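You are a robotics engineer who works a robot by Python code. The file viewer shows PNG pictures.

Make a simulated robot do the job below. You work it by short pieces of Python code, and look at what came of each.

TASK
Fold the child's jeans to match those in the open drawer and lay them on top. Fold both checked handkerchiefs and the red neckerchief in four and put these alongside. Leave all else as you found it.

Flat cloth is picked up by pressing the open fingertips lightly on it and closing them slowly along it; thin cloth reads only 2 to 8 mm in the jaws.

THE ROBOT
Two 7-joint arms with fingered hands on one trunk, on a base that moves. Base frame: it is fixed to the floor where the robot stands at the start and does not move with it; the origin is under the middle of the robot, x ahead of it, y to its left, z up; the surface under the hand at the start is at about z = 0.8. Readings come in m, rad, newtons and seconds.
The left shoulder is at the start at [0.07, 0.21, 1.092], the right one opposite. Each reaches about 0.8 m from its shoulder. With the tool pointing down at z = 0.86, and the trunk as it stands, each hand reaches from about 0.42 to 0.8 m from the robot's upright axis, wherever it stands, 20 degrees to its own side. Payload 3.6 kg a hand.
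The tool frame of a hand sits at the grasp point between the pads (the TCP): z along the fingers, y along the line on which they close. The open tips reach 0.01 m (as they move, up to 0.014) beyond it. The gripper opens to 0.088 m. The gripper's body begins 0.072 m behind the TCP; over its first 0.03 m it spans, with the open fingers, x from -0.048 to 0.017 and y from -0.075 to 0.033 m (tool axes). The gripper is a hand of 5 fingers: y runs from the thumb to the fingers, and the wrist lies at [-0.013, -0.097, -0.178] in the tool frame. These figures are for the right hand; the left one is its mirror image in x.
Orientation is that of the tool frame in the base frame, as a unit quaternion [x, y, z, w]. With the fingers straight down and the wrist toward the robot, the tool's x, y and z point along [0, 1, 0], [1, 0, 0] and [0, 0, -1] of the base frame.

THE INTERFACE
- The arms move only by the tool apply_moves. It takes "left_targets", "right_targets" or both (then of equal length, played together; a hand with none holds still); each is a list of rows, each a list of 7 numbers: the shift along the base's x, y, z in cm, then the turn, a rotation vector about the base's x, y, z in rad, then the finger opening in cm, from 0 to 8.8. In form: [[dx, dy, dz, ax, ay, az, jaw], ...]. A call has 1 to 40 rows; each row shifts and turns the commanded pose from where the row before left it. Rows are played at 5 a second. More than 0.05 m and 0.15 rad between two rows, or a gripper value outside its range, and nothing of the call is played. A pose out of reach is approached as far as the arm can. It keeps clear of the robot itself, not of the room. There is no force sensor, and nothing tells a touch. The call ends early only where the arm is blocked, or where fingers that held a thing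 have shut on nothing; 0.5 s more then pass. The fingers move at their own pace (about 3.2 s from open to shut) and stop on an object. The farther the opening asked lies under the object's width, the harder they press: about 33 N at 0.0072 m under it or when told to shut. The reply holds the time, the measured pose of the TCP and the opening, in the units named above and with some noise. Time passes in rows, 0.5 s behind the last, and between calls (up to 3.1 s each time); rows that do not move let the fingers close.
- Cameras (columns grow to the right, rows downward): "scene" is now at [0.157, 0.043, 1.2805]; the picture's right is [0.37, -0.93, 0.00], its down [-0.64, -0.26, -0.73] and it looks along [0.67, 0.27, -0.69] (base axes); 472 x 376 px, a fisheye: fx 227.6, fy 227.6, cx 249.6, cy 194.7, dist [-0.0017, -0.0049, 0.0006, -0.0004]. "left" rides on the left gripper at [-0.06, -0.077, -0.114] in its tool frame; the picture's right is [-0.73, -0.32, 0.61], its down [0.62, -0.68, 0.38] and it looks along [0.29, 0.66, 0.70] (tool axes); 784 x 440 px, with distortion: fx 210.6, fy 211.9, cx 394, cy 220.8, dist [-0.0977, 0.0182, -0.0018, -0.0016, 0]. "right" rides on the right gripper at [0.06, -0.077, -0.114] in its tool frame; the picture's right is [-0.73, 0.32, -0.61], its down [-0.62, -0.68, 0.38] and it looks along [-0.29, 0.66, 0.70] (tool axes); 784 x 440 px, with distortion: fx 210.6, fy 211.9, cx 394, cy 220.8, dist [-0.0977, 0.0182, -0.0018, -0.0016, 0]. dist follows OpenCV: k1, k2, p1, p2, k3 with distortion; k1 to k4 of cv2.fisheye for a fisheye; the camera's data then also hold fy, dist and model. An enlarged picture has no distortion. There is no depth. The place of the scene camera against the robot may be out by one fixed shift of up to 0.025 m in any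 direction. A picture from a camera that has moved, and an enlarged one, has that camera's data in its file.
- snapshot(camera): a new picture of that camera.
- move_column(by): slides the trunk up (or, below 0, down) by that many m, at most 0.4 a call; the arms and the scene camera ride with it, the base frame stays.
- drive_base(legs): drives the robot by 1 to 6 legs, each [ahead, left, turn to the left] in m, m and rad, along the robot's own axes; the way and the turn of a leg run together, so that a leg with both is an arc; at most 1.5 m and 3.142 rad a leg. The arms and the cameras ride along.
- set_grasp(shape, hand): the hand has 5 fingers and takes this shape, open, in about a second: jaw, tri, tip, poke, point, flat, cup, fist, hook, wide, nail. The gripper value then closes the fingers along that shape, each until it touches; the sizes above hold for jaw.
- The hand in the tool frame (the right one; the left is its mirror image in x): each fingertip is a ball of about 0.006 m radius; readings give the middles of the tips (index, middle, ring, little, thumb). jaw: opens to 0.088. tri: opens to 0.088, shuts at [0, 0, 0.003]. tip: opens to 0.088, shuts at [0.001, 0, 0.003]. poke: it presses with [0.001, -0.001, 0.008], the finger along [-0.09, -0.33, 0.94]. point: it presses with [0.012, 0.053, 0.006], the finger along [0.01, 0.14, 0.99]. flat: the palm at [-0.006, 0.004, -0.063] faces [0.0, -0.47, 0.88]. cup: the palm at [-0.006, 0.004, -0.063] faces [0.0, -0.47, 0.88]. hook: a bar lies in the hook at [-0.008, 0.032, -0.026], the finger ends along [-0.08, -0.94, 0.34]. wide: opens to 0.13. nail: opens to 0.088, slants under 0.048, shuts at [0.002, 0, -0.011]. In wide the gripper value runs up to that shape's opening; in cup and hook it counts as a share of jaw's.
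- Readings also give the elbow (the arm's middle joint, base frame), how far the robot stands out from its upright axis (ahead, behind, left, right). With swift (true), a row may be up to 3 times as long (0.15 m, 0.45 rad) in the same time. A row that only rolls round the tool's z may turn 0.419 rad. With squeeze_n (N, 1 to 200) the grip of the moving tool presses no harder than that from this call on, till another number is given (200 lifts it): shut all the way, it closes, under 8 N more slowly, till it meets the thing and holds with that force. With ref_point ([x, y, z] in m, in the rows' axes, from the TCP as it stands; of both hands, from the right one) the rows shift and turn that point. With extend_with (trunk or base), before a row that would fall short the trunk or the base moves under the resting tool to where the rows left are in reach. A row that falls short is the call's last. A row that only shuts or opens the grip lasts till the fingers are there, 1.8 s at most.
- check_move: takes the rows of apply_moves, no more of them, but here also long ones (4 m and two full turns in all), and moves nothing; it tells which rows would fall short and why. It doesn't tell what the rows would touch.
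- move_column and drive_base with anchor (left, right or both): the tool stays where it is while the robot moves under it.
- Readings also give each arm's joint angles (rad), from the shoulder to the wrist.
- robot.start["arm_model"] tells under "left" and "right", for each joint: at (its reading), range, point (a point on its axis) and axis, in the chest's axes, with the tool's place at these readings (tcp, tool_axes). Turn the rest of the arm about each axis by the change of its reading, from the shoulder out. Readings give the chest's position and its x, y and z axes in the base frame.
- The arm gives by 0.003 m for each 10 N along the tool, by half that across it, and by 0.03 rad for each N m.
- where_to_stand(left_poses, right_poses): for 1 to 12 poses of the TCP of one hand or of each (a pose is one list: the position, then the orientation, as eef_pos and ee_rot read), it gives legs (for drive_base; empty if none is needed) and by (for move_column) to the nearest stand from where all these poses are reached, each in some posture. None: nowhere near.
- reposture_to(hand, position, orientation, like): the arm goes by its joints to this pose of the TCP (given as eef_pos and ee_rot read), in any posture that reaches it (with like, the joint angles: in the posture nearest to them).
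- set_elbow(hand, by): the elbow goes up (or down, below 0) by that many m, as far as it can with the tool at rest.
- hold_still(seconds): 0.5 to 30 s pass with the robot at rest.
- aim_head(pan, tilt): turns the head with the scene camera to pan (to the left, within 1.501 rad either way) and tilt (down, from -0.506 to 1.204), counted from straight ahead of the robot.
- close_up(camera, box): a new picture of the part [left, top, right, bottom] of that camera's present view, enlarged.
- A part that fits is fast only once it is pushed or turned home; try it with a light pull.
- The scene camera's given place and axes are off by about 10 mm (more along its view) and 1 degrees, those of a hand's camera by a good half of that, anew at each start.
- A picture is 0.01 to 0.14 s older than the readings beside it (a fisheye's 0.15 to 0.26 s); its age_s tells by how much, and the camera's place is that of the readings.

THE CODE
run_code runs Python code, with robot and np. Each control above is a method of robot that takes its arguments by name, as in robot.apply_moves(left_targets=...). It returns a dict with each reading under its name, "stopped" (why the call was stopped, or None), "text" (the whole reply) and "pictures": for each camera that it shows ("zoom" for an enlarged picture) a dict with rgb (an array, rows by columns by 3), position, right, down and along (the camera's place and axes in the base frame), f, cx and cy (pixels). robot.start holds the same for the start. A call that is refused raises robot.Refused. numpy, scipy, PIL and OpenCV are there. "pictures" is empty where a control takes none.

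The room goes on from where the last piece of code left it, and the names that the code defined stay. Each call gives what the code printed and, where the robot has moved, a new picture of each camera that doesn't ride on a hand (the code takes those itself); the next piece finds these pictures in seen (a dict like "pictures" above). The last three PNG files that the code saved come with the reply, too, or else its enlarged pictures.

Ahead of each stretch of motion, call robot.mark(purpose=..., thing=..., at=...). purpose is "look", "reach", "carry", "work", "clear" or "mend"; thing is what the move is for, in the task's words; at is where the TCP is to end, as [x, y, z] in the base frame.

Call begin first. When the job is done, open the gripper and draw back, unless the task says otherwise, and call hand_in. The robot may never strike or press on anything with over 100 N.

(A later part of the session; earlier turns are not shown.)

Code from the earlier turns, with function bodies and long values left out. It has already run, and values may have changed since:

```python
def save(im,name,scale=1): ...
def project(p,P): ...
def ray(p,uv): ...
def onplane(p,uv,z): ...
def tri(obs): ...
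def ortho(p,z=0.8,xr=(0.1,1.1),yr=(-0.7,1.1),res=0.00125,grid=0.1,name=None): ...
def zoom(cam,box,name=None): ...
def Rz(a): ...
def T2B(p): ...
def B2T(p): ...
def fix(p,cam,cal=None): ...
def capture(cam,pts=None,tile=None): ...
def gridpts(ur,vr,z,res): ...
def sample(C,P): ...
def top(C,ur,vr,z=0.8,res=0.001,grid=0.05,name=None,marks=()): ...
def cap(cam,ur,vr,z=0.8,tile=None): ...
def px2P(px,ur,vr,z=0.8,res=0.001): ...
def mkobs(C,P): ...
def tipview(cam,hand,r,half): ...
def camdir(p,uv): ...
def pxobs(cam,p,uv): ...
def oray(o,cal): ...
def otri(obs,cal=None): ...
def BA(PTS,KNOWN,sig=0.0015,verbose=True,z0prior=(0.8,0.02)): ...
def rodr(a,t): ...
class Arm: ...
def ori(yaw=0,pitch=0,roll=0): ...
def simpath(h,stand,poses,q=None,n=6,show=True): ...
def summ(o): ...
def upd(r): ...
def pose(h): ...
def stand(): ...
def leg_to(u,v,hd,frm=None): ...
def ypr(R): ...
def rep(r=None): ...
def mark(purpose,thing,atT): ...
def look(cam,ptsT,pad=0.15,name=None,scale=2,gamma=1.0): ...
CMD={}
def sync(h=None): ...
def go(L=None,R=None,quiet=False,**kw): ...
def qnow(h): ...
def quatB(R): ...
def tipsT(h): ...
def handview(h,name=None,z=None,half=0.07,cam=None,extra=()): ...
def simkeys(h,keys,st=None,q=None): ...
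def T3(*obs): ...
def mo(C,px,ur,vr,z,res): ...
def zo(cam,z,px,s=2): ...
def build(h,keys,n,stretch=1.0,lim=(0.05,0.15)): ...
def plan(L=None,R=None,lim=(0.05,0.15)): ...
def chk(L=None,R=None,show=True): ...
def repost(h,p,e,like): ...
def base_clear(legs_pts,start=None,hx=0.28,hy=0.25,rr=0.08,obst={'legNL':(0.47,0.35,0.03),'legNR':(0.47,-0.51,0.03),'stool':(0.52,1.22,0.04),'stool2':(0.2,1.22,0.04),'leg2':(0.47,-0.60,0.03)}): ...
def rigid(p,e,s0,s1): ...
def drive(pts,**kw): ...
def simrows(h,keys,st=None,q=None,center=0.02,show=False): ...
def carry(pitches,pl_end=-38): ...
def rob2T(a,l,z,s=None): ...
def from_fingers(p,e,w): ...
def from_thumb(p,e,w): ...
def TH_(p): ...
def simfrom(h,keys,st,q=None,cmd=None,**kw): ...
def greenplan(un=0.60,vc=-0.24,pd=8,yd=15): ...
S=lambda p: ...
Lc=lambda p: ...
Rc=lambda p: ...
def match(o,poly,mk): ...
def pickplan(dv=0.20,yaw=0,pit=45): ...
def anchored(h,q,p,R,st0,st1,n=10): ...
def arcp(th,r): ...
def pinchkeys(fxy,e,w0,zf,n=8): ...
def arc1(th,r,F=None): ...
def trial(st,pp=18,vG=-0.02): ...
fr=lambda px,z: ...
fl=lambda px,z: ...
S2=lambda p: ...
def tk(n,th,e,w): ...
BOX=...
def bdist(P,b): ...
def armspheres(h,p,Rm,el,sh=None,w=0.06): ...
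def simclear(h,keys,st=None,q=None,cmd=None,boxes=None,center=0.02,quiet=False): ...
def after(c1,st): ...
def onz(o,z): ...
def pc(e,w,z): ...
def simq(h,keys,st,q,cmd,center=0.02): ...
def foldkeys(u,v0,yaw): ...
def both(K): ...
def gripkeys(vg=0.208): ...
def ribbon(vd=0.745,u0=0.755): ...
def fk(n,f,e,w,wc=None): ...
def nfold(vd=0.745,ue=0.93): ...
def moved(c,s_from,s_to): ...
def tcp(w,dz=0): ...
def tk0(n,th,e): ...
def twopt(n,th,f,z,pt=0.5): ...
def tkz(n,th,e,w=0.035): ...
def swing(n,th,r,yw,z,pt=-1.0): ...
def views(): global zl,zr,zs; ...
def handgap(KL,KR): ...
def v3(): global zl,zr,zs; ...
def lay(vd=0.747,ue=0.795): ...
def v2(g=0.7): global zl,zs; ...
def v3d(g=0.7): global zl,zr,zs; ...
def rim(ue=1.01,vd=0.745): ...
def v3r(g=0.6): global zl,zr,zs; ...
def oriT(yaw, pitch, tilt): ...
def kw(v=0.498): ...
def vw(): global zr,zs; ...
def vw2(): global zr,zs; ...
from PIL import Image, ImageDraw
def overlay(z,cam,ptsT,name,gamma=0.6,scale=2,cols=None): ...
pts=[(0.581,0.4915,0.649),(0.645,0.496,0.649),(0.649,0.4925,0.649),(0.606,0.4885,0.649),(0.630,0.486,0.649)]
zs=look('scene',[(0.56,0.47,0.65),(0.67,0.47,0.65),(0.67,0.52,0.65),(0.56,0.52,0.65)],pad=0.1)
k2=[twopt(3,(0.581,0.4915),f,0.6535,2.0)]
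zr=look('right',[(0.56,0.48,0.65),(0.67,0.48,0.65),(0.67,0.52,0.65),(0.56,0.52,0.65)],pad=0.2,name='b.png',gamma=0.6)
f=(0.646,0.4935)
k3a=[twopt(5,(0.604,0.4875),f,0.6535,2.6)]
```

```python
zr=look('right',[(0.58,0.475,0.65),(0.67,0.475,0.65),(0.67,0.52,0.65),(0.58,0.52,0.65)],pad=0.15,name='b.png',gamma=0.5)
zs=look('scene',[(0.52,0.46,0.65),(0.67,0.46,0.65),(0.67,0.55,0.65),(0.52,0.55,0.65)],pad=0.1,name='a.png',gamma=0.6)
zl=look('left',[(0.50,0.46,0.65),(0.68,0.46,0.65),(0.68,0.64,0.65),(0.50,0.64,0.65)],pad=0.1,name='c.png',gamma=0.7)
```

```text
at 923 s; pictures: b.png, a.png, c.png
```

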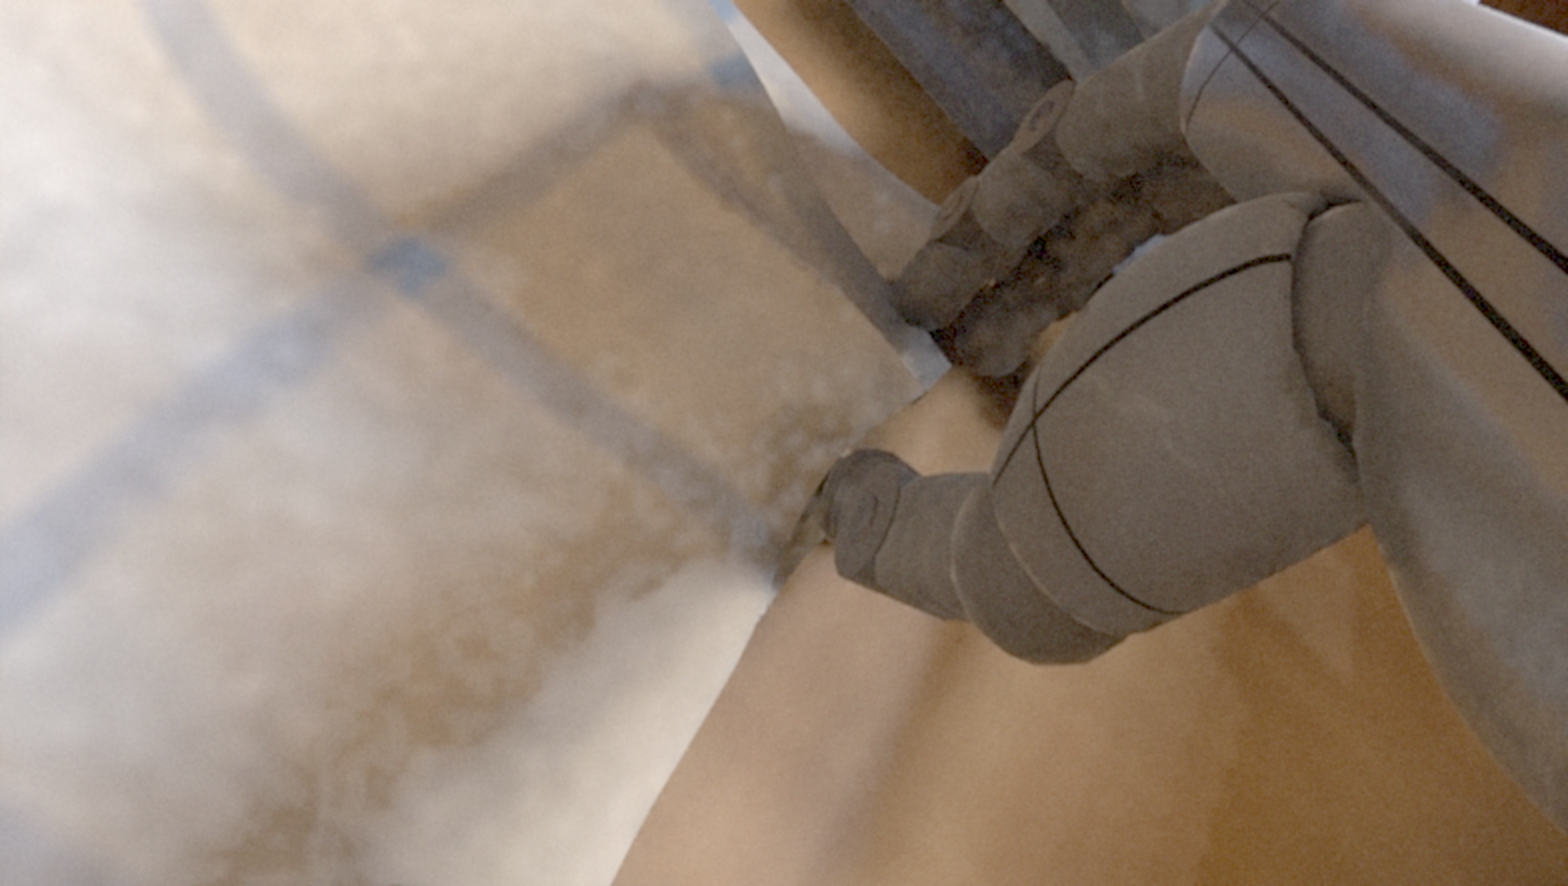

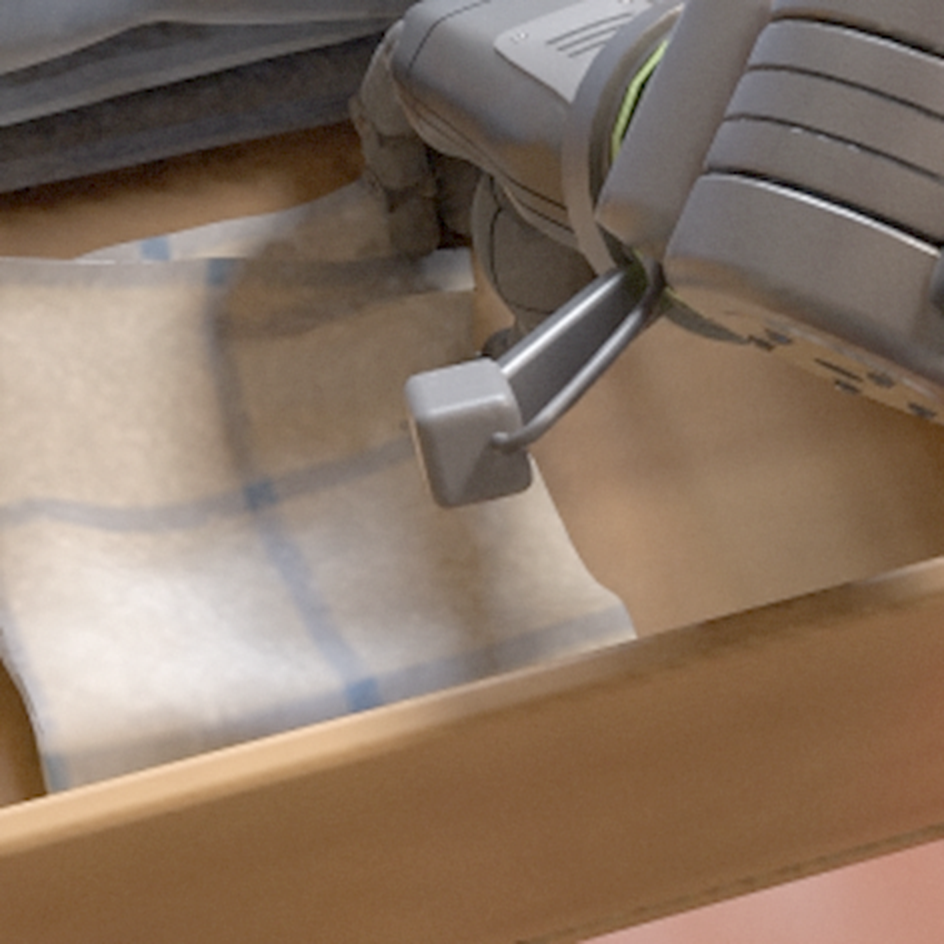

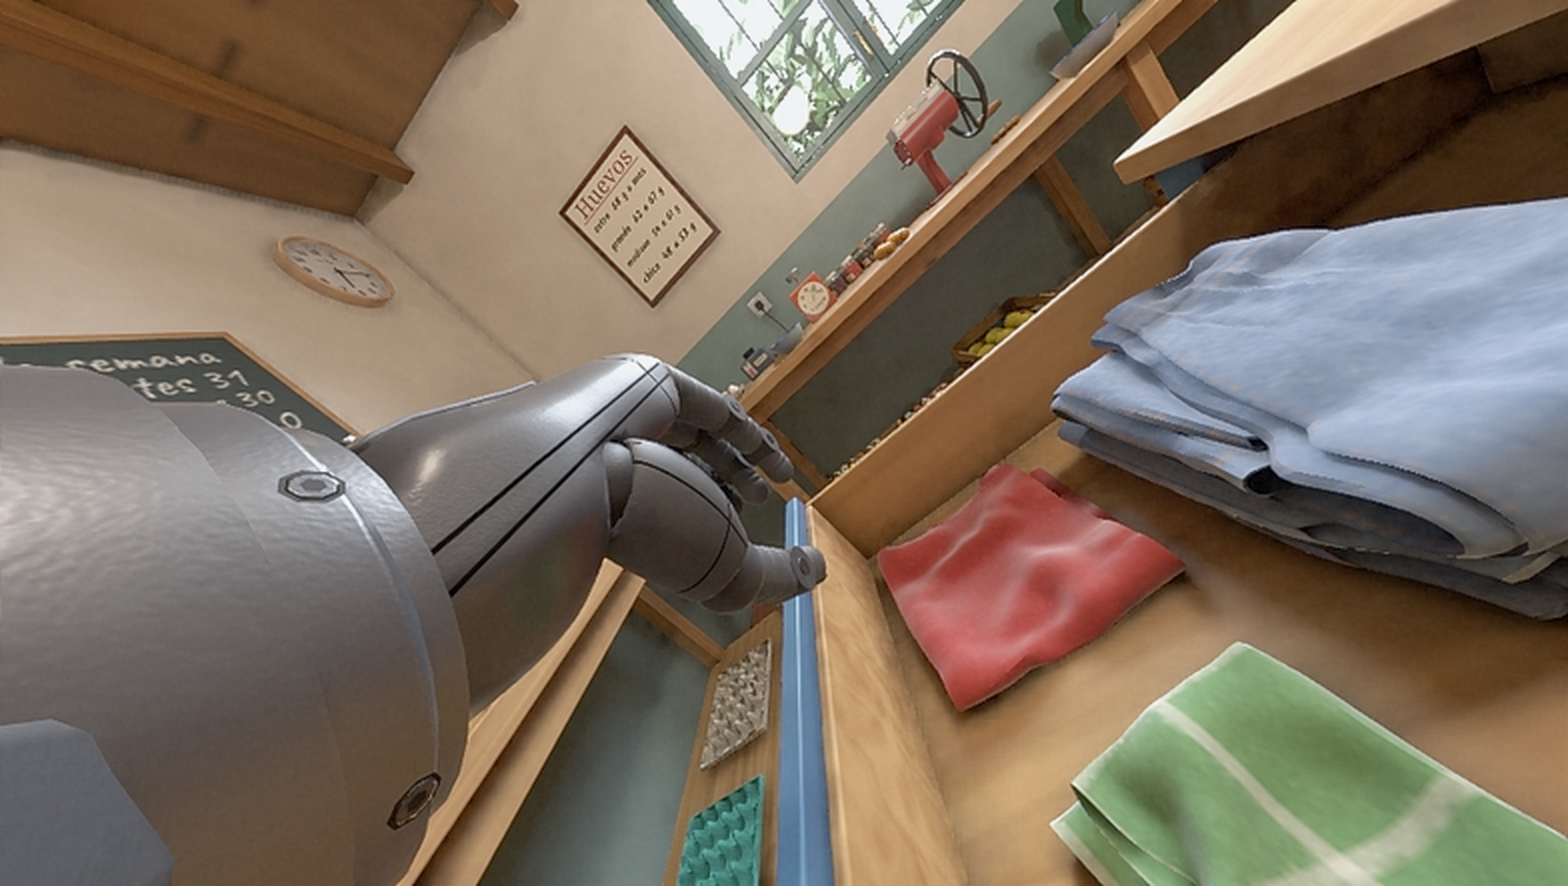

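```python
f=(0.6485,0.490)
k3b=[twopt(5,(0.6245,0.4845),f,0.6535,3.4)]
print(k3b)
chk(R=k3b); simclear('right',k3b)
mark('work','white checked handkerchief',k3b[0][1])
go(R=k3b)
print(tipsT('right').round(4))
vw2()
zr2=look('right',[(0.58,0.475,0.65),(0.67,0.475,0.65),(0.67,0.52,0.65),(0.58,0.52,0.65)],pad=0.15,name='c.png',gamma=0.5)
```

```text
[(5, (np.float64(0.6365000000000001), np.float64(0.48724999999999996), 0.6535), (12.907408671265896, 3.4), 0.012622144504490174)]
check (5 rows): every row is in reach
right [  0.1    0.72 -14.78   1.15] err 0.000 margin 0.83 j6 q6 -0.58..-0.50 q [ 0.87  0.43 -1.48  1.14  0.62 -0.5   0.63] el [0.3  0.34 0.96] {'near': (0.012, 'cam', 0), 'table': (np.float64(0.016), 'fore', 4), 'jeans': (0.011, 'little', 4), 'top': (np.float64(0.016), 'fore', 4)}
right dev mm [ 0.2 -0.6  1.8] deg [-0.1  0.2 -0. ]
left [0.7003 0.7875 0.8658] [-3.5 34.   0.2] w 0.0286 q [ 0.14  0.42 -0.35  2.04  2.79  1.03 -2.34] elbow [0.32 1.   0.87]
right [0.6367 0.4866 0.6553] [12.9  3.2 -0.1] w 0.0135 q [ 0.87  0.45 -1.47  1.18  0.6  -0.51  0.65] elbow [0.3  0.34 0.96]
stand [  0.099   0.718 -14.782   1.146] t 924.9
[[0.6463 0.494  0.6527]
 [0.6508 0.4806 0.6529]
 [0.6502 0.4663 0.6548]
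 [0.6545 0.4542 0.6661]
 [0.6292 0.4861 0.6536]]
at 925 s; pictures: scene, a.png, b.png, c.png
```

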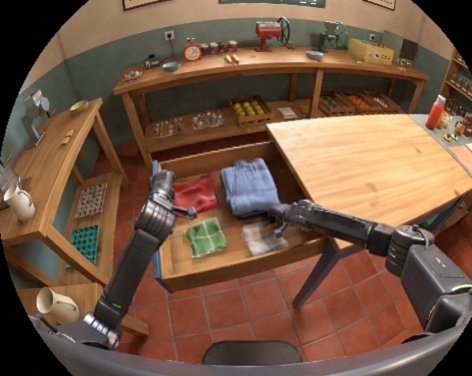

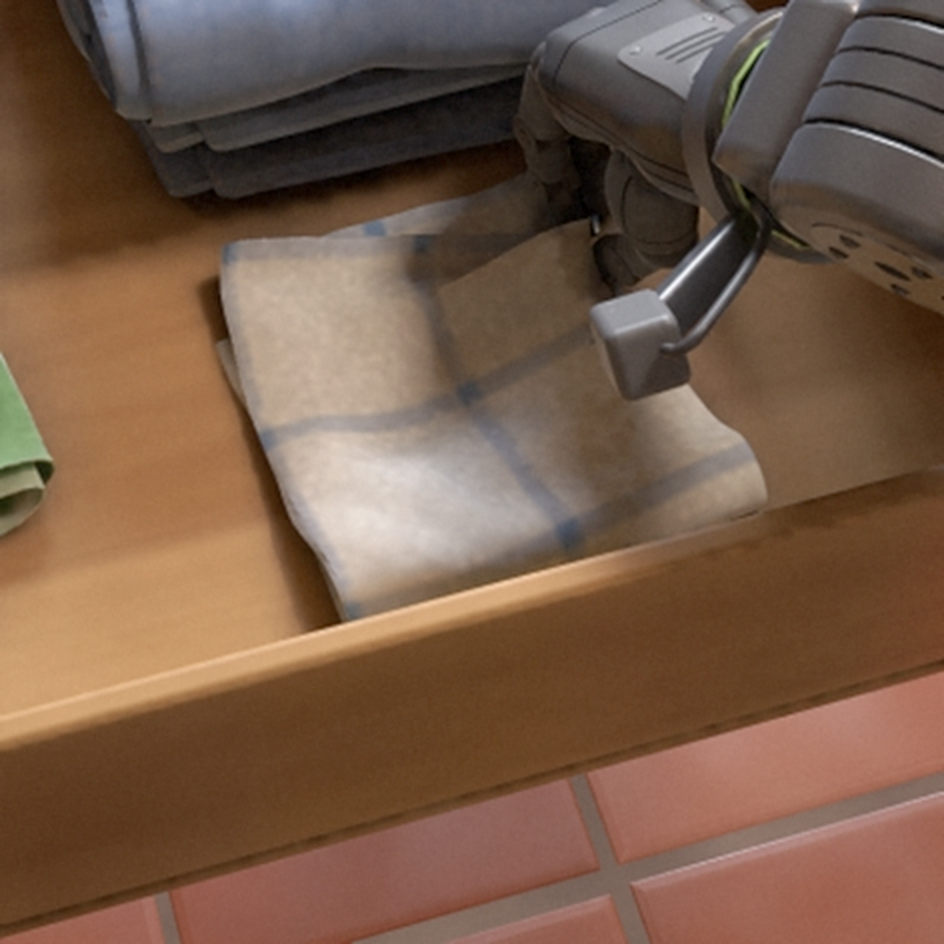

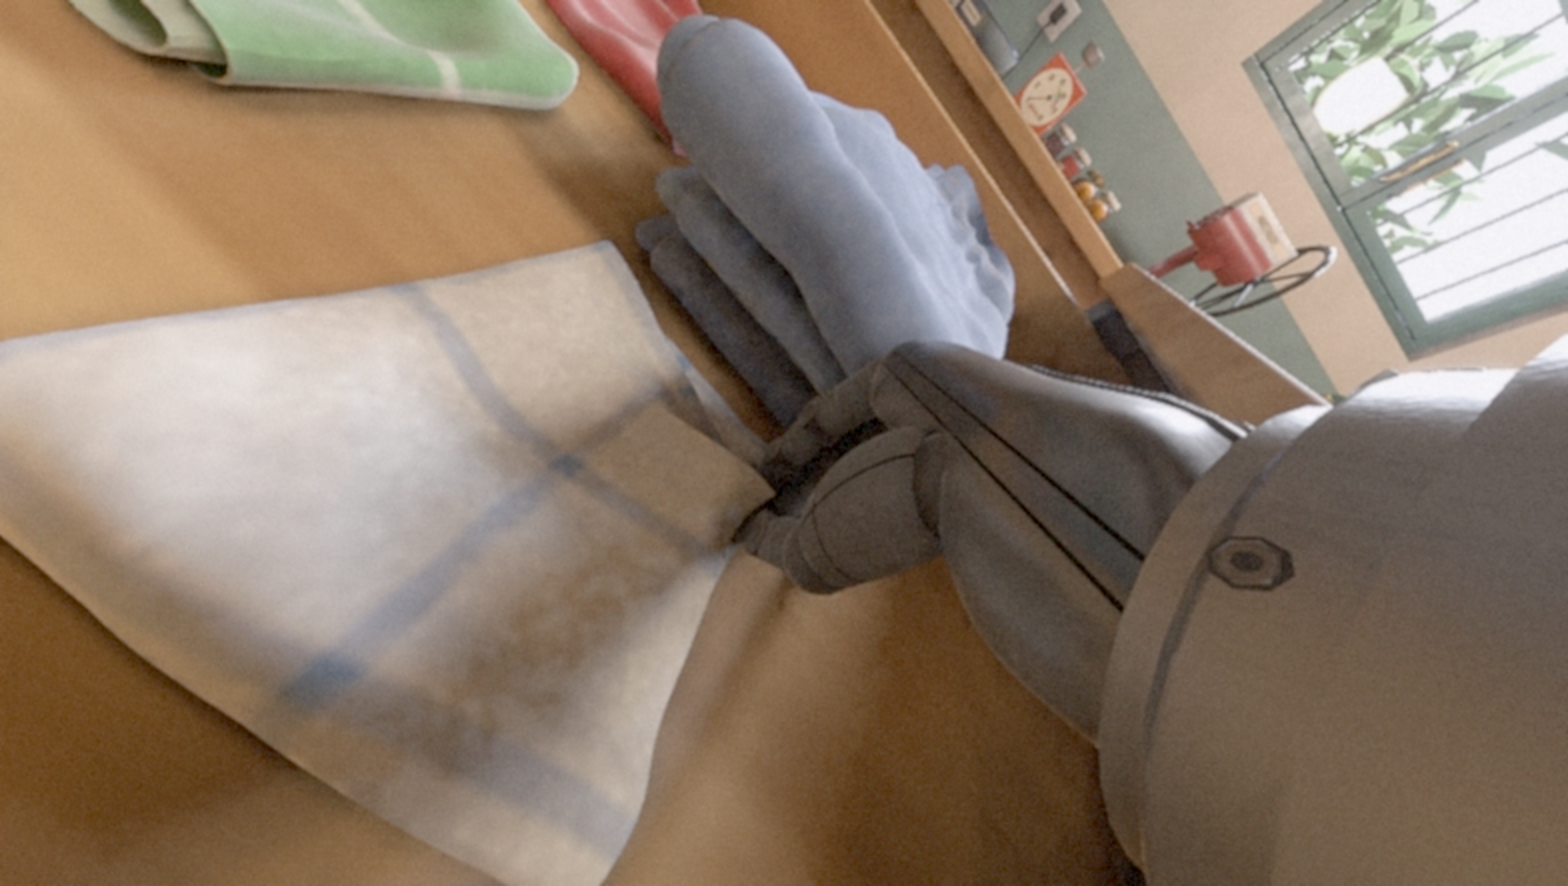

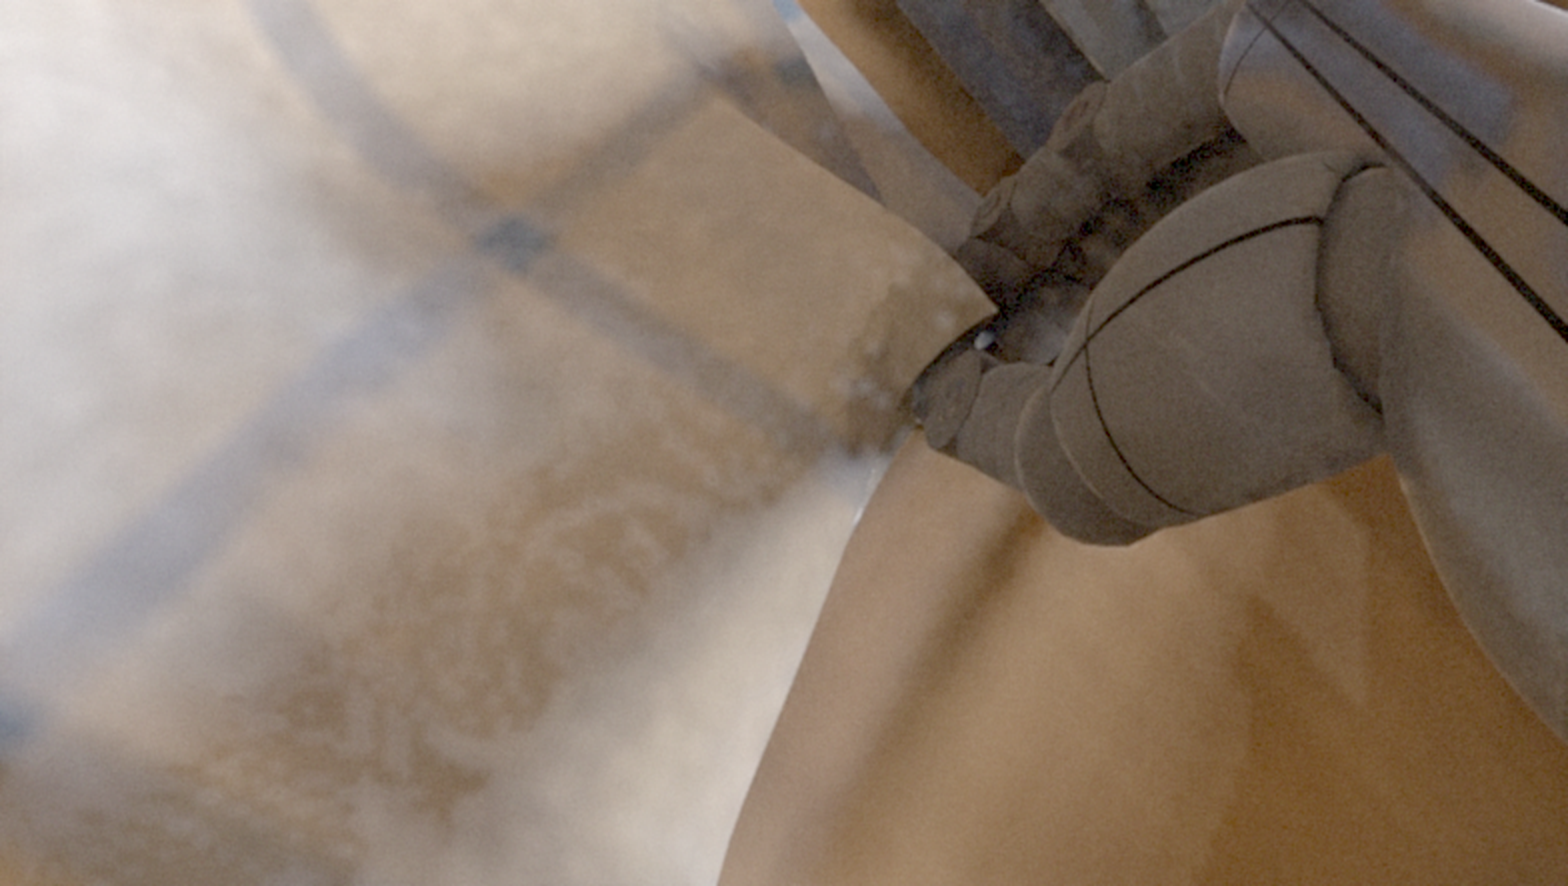

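```python
vw2()
for nm,a,b in [('X1',(466,393),(567,463)),('X2',(570,533),(322,682)),('upper spine end',(225,243),(608,241)),('stripe@spine',(268,438),(412,288)),('stripe@far hem',(421,243),(677,372))]:
    print(nm,T3(S(a),Rc(b)))
print('lower spine end',onz(S((218,342)),0.65))
print('fold right',onz(S((765,490)),0.66), 'fold left',onz(S((345,618)),0.66))
print('crest',T3(S((590,220)),Rc((775,493))))
print('C stripe',onz(S((375,229)),0.648),'C hem',onz(S((530,172)),0.648))
```

```text
X1 (array([0.6  , 0.542, 0.65 ]), array([1.5, 1.5]))
X2 (array([0.542, 0.531, 0.668]), array([1.1, 1.1]))
upper spine end (array([0.662, 0.6  , 0.661]), array([1.4, 1.4]))
stripe@spine (array([0.601, 0.602, 0.652]), array([1., 1.]))
stripe@far hem (array([0.644, 0.544, 0.664]), array([2.5, 2.5]))
lower spine end [0.638 0.608 0.65 ]
fold right [0.544 0.474 0.66 ] fold left [0.539 0.597 0.66 ]
crest (array([0.645, 0.489, 0.655]), array([0.1, 0.1]))
C stripe [0.664 0.552 0.648] C hem [0.672 0.499 0.648]
at 925 s; pictures: a.png, b.png
```

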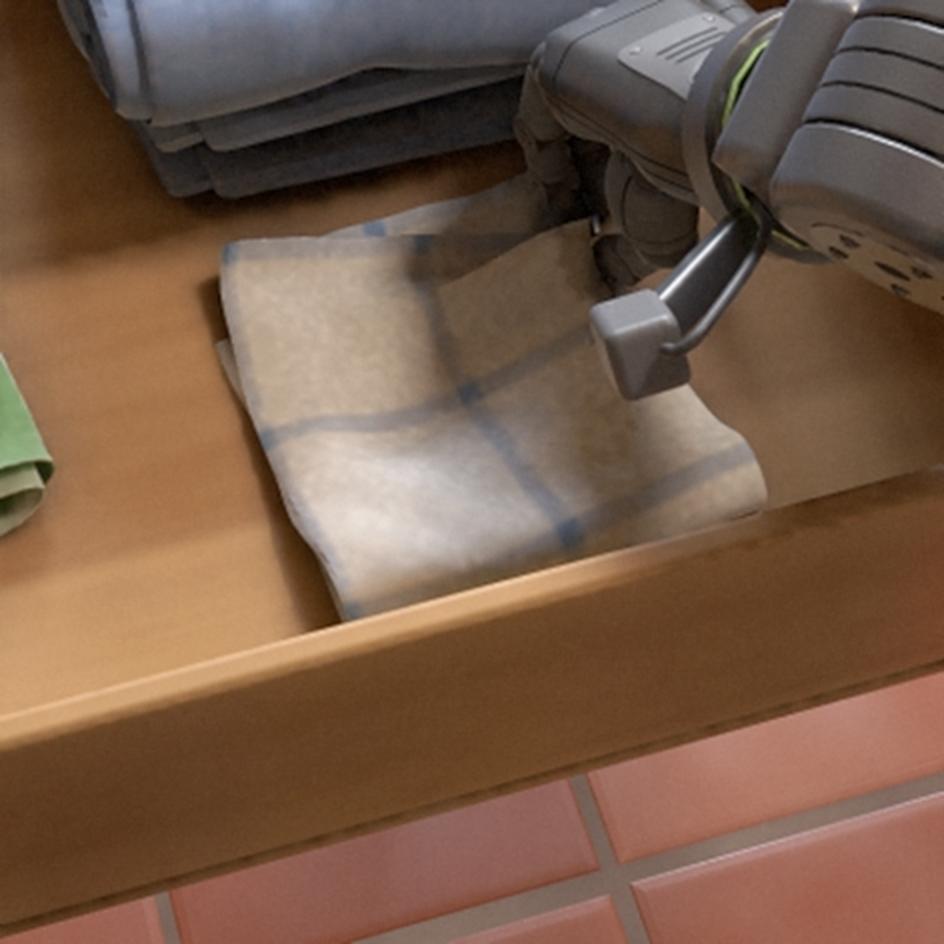

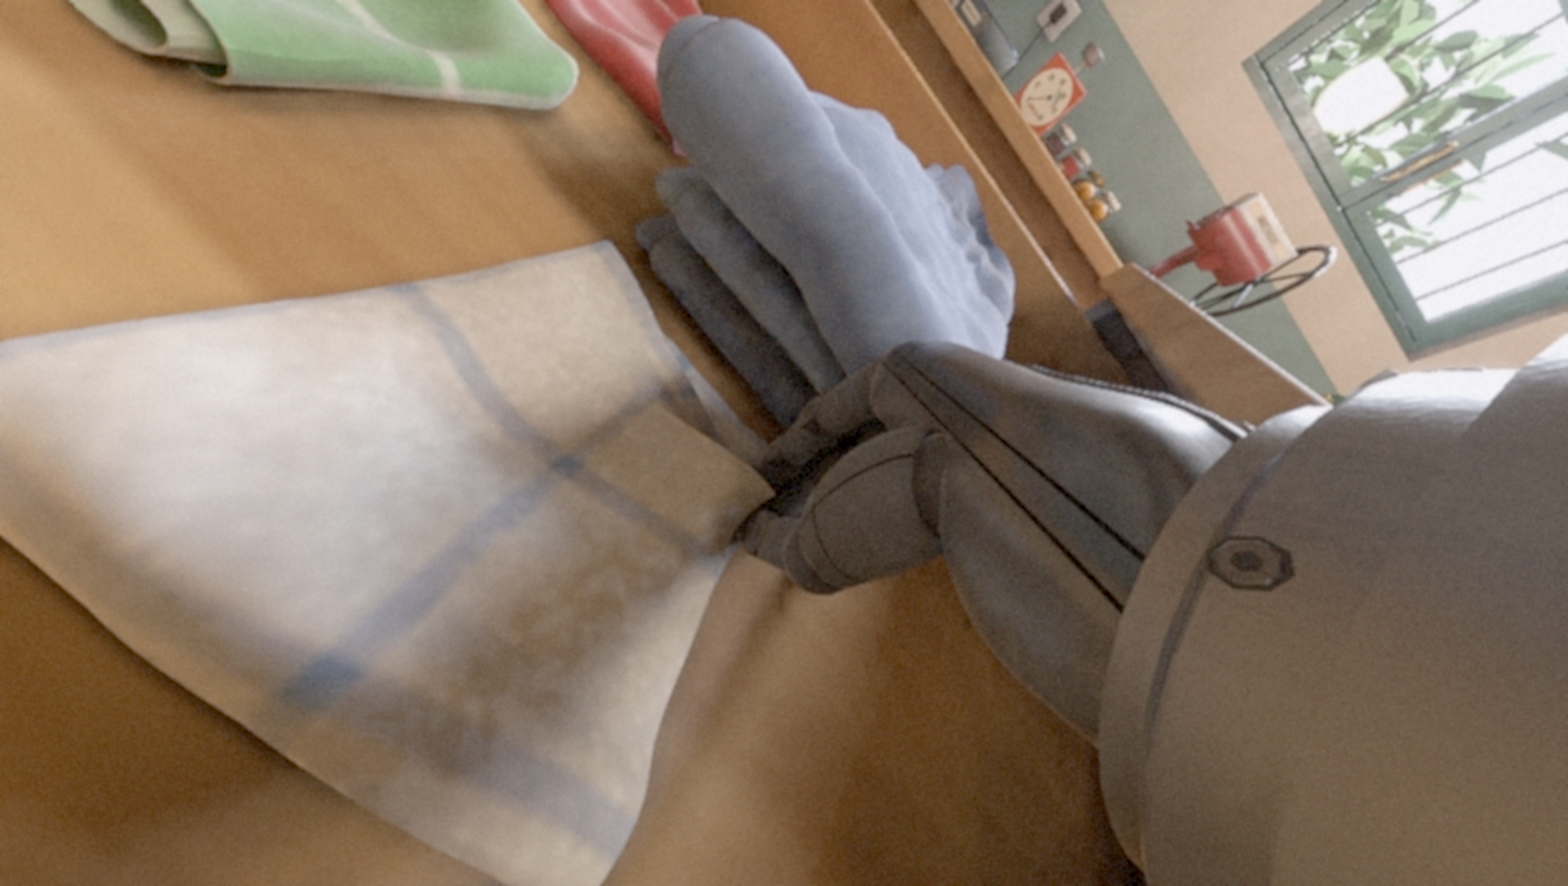

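```python
p=CMD['right'][0]
k=[(2,(p[0],p[1],0.666),(12.9,3.4),None),(3,(p[0]-0.008,p[1]-0.002,0.682),(5,2),None)]
chk(R=k); simclear('right',k)
mark('clear','white checked handkerchief',k[-1][1])
go(R=k)
print(tipsT('right').round(4))
vw2()
zr2=look('right',[(0.58,0.465,0.65),(0.68,0.465,0.65),(0.68,0.52,0.65),(0.58,0.52,0.65)],pad=0.1,name='c.png',gamma=0.5)
```

```text
check (5 rows): every row is in reach
right [  0.1    0.72 -14.78   1.15] err 0.000 margin 0.71 j6 q6 -0.71..-0.51 q [ 0.85  0.48 -1.39  1.32  0.48 -0.71  0.82] el [0.29 0.33 0.96] {'near': (0.019, 'cam', 0), 'table': (np.float64(0.019), 'fore', 0), 'jeans': (0.011, 'little', 1), 'top': (np.float64(0.019), 'fore', 0)}
right dev mm [ 1.  -1.6  0. ] deg [-0.1  0.  -0.1]
left [0.7005 0.7873 0.8658] [-3.5 34.   0.2] w 0.0286 q [ 0.13  0.42 -0.35  2.04  2.79  1.03 -2.34] elbow [0.32 1.   0.87]
right [0.6295 0.4836 0.682 ] [ 4.9  2.  -0.1] w 0.0107 q [ 0.86  0.5  -1.42  1.35  0.47 -0.71  0.85] elbow [0.29 0.32 0.96]
stand [  0.099   0.718 -14.782   1.146] t 926.7
[[0.6406 0.49   0.6799]
 [0.6425 0.4757 0.6793]
 [0.6435 0.4612 0.6825]
 [0.647  0.4486 0.6926]
 [0.6178 0.4828 0.6782]]
at 927 s; pictures: scene, a.png, b.png, c.png
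```

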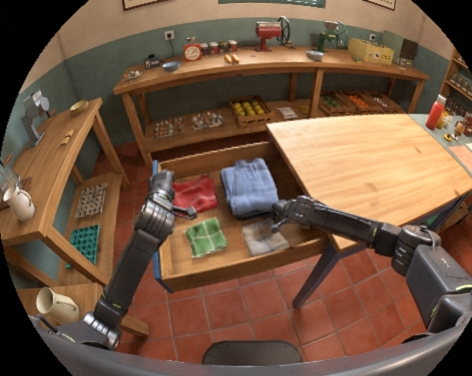

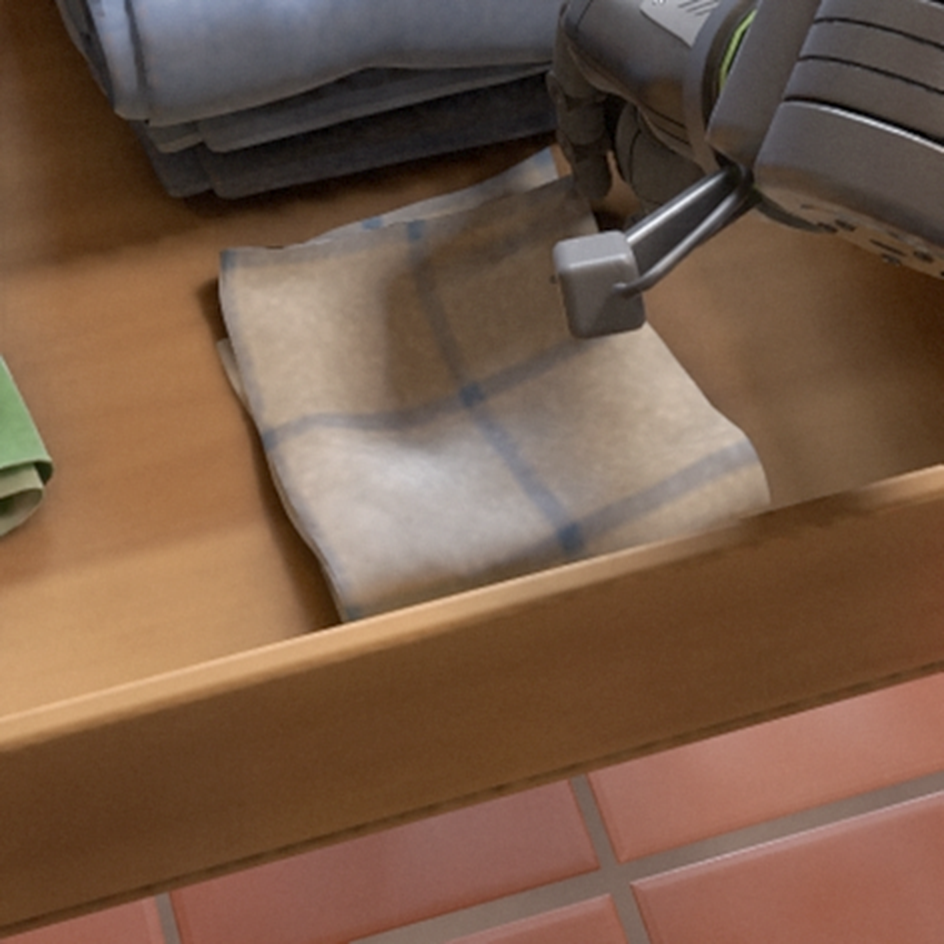

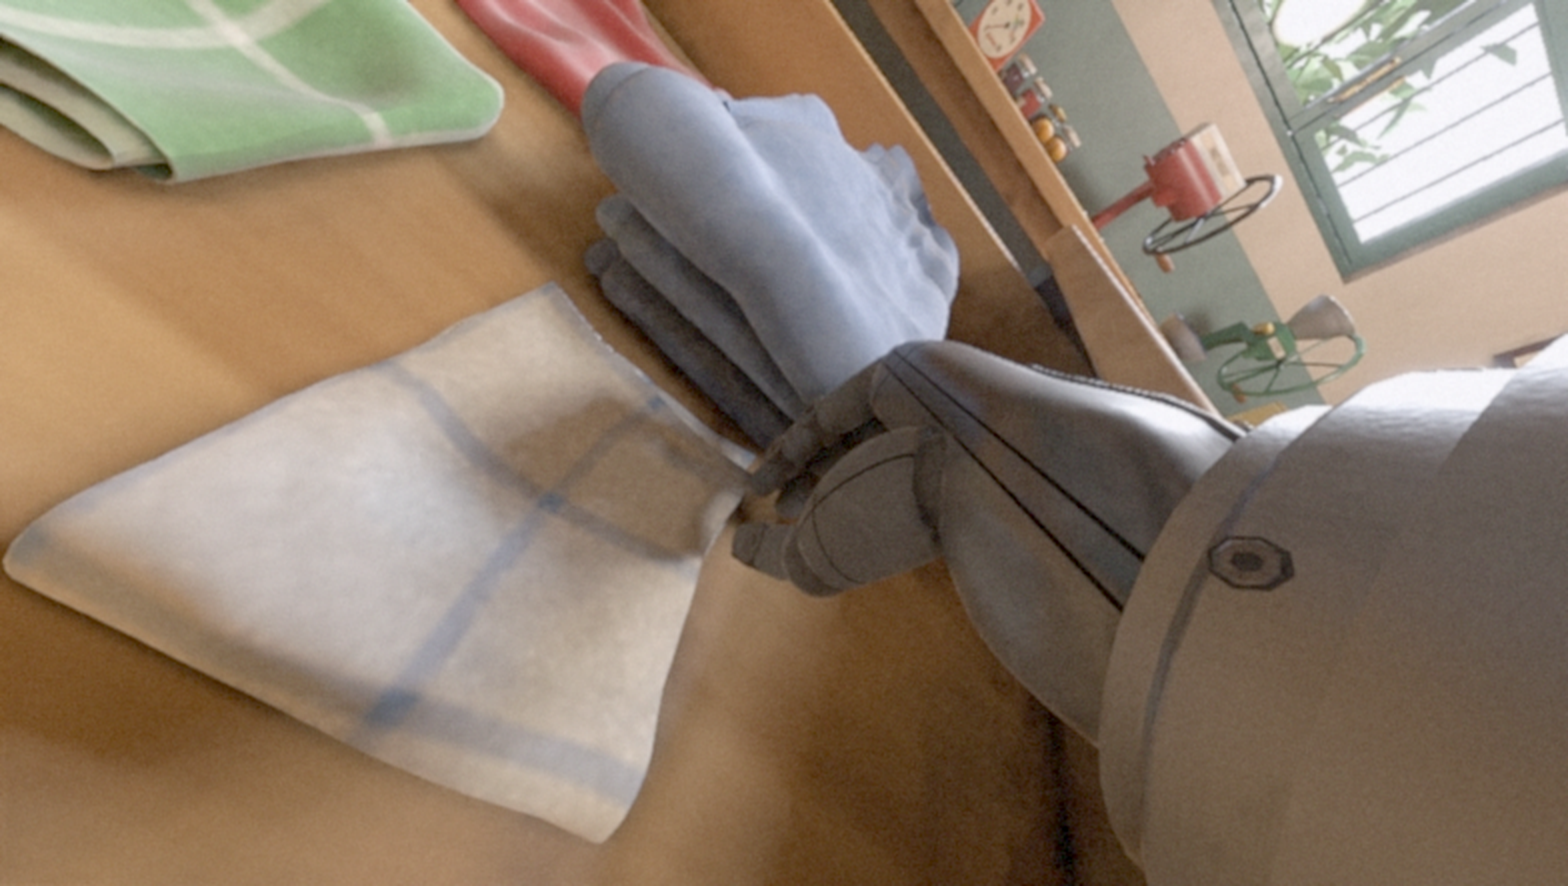

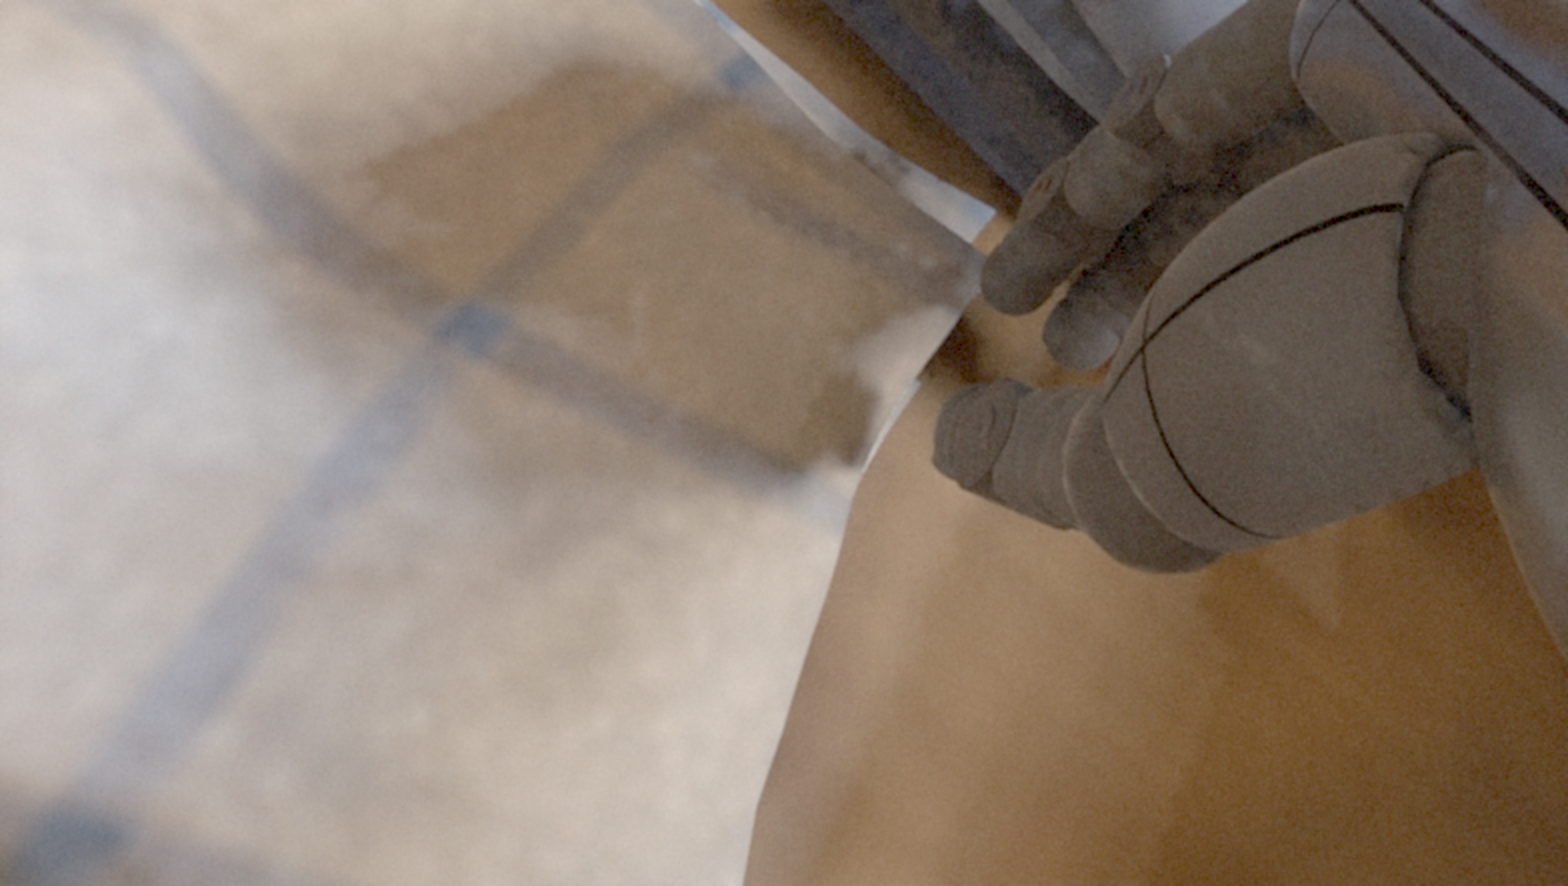

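```python
R2=lambda p:zo('right',zr2,p)
print('C',T3(S((553,149)),R2((996,211))))
print('B',T3(S((572,176)),R2((988,256))), onz(R2((988,256)),0.65))
print('lower corner',onz(R2((920,380)),0.648))
for nm,a,b in [('X1',(470,395),(550,502)),('X2',(570,537),(393,706)),('upper spine end',(220,250),(553,282)),('stripe@spine',(268,440),(392,364)),('stripe@far hem',(415,228),(657,400))]:
    print(nm,T3(S(a),Rc(b)))
print('lower spine end',onz(S((218,340)),0.65))
for z in (0.655,0.665): print('fold right',onz(Rc((605,842)),z), 'fold left',onz(Rc((5,570)),z),'mid',onz(Rc((300,715)),z))
print('hem', [onz(R2(q),0.65) for q in [(860,480),(820,600),(760,800)]])
```

```text
C (array([0.686, 0.486, 0.635]), array([0.2, 0.2]))
B (array([0.672, 0.484, 0.639]), array([0.5, 0.5])) [0.663 0.487 0.65 ]
lower corner [0.635 0.485 0.648]
X1 (array([0.597, 0.542, 0.654]), array([1.6, 1.6]))
X2 (array([0.541, 0.532, 0.668]), array([0.9, 0.9]))
upper spine end (array([0.661, 0.601, 0.659]), array([1.4, 1.4]))
stripe@spine (array([0.601, 0.602, 0.65 ]), array([0.8, 0.8]))
stripe@far hem (array([0.656, 0.542, 0.654]), array([1.3, 1.3]))
lower spine end [0.638 0.608 0.65 ]
fold right [0.538 0.47  0.655] fold left [0.532 0.593 0.655] mid [0.533 0.543 0.655]
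fold right [0.538 0.474 0.665] fold left [0.533 0.589 0.665] mid [0.534 0.542 0.665]
hem [array([0.614, 0.485, 0.65 ]), array([0.596, 0.481, 0.65 ]), array([0.573, 0.474, 0.65 ])]
at 927 s; pictures: none, as the robot has not moved
```

```python
print('C',onz(R2((996,211)),0.648),onz(S((553,149)),0.648),'B',onz(R2((988,256)),0.651),onz(S((572,176)),0.651))
print('upper hem',[onz(R2(q),0.652) for q in [(950,325),(915,378),(885,425),(862,470)]])
print('lower hem',[onz(R2(q),0.647) for q in [(920,382),(895,418),(868,465)]])
print('B far hem',[onz(R2(q),0.651) for q in [(960,236),(905,197),(830,140)]])
print('C far hem',[onz(R2(q),0.648) for q in [(960,192),(905,162),(830,105)]])
def thix(n,th,ix,z,pt,rl=0):
    th=np.array(th); ix=np.array(ix); d=ix-th; L=np.linalg.norm(d); a=np.arctan2(d[1],d[0])-np.arcsin(0.005/L); l=np.sqrt(L*L-0.005**2)
    m=th+0.5*l*np.array([np.cos(a),np.sin(a)])
    return (n,(float(m[0]),float(m[1]),z),(float(np.degrees(a)),pt,rl),float(l-0.012))
print(BOX['jeans'])
for k in ([thix(5,(0.630,0.4825),(0.669,0.494),0.6535,2.5,-3)],[thix(5,(0.630,0.4825),(0.654,0.491),0.6535,3,-3)],[thix(5,(0.612,0.4825),(0.651,0.494),0.6535,2.5,-3)],[thix(5,(0.612,0.4825),(0.632,0.491),0.6535,3,-3)]):
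    print(k); simclear('right',k)
```

```text
C [0.675 0.49  0.648] [0.678 0.489 0.648] B [0.663 0.487 0.651] [0.665 0.488 0.651]
upper hem [array([0.645, 0.486, 0.652]), array([0.632, 0.487, 0.652]), array([0.622, 0.487, 0.652]), array([0.614, 0.486, 0.652])]
lower hem [array([0.635, 0.484, 0.647]), array([0.627, 0.485, 0.647]), array([0.618, 0.484, 0.647])]
B far hem [array([0.662, 0.494, 0.651]), array([0.66 , 0.506, 0.651]), array([0.658, 0.523, 0.651])]
C far hem [array([0.672, 0.498, 0.648]), array([0.668, 0.51 , 0.648]), array([0.666, 0.527, 0.648])]
((0.68, 0.445, 0.64), (0.92, 0.63, 0.72))
[(5, (0.6499068398136841, 0.4857833258492453, 0.6535), (9.36573494927953, 2.5, -3), 0.028351579894720386)]
right [  0.1    0.72 -14.78   1.15] err 0.000 margin 0.73 j6 q6 -0.68..-0.57 q [ 0.88  0.38 -1.47  1.09  0.53 -0.57  0.72] el [0.31 0.35 0.96] {'near': (0.031, 'cam', 2), 'table': (np.float64(0.028), 'fore', 4), 'jeans': (-0.008, 'little', 4), 'top': (np.float64(0.028), 'fore', 4)}
[(5, (0.6423555815328112, 0.48427541684853315, 0.6535), (8.177058610375493, 3, -3), 0.012964975465639881)]
right [  0.1    0.72 -14.78   1.15] err 0.000 margin 0.73 j6 q6 -0.69..-0.59 q [ 0.86  0.4  -1.45  1.14  0.46 -0.59  0.78] el [0.3  0.35 0.96] {'near': (0.024, 'cam', 4), 'table': (np.float64(0.026), 'fore', 4), 'jeans': (0.008, 'little', 4), 'top': (np.float64(0.026), 'fore', 4)}
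[(5, (0.6319068398136841, 0.4857833258492453, 0.6535), (9.36573494927953, 2.5, -3), 0.028351579894720386)]
right [  0.1    0.72 -14.78   1.15] err 0.000 margin 0.73 j6 q6 -0.69..-0.61 q [ 0.85  0.43 -1.46  1.19  0.46 -0.61  0.77] el [0.3  0.34 0.96] {'near': (0.015, 'cam', 4), 'table': (np.float64(0.026), 'fore', 4), 'jeans': (0.01, 'little', 4), 'top': (np.float64(0.026), 'fore', 4)}
[(5, (0.6224222362670817, 0.48428591466569015, 0.6535), (9.72354957592596, 3, -3), 0.009148285982556618)]
right [  0.1    0.72 -14.78   1.15] err 0.000 margin 0.72 j6 q6 -0.69..-0.61 q [ 0.83  0.46 -1.45  1.25  0.42 -0.61  0.8 ] el [0.29 0.33 0.95] {'near': (0.005, 'cam', 4), 'table': (np.float64(0.022), 'fore', 4), 'jeans': (0.024, 'little', 0), 'top': (np.float64(0.022), 'fore', 4)}
at 927 s; pictures: none, as the robot has not moved
```

```python
k=[thix(3,(0.630,0.4845),(0.6545,0.4935),0.666,3,-3),thix(3,(0.630,0.4845),(0.6545,0.4935),0.6535,3,-3)]
chk(R=k); simclear('right',k)
mark('reach','white checked handkerchief',k[-1][1])
go(R=k)
print(tipsT('right').round(4))
zr2=look('right',[(0.60,0.47,0.65),(0.68,0.47,0.65),(0.68,0.51,0.65),(0.60,0.51,0.65)],pad=0.1,name='c.png',gamma=0.5)
```

```text
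check (6 rows): every row is in reach
right [  0.1    0.72 -14.78   1.15] err 0.000 margin 0.74 j6 q6 -0.68..-0.58 q [ 0.86  0.4  -1.45  1.14  0.47 -0.58  0.76] el [0.3  0.35 0.96] {'near': (0.024, 'cam', 5), 'table': (np.float64(0.027), 'fore', 5), 'jeans': (0.007, 'little', 5), 'top': (np.float64(0.027), 'fore', 5)}
right dev mm [ 0.3 -0.6  3.6] deg [ 0.3  0.1 -0. ]
left [0.6999 0.7875 0.8659] [-3.5 34.   0.2] w 0.0286 q [ 0.14  0.42 -0.35  2.04  2.79  1.03 -2.34] elbow [0.32 1.   0.87]
right [0.643  0.486  0.6571] [ 9.1  2.9 -2.7] w 0.0135 q [ 0.86  0.42 -1.45  1.18  0.47 -0.6   0.76] elbow [0.3  0.34 0.96]
stand [  0.099   0.718 -14.782   1.146] t 928.5
[[0.6536 0.493  0.6549]
 [0.6577 0.478  0.6556]
 [0.6599 0.465  0.6601]
 [0.6621 0.4525 0.6695]
 [0.6299 0.484  0.6545]]
at 929 s; pictures: scene, c.png
```

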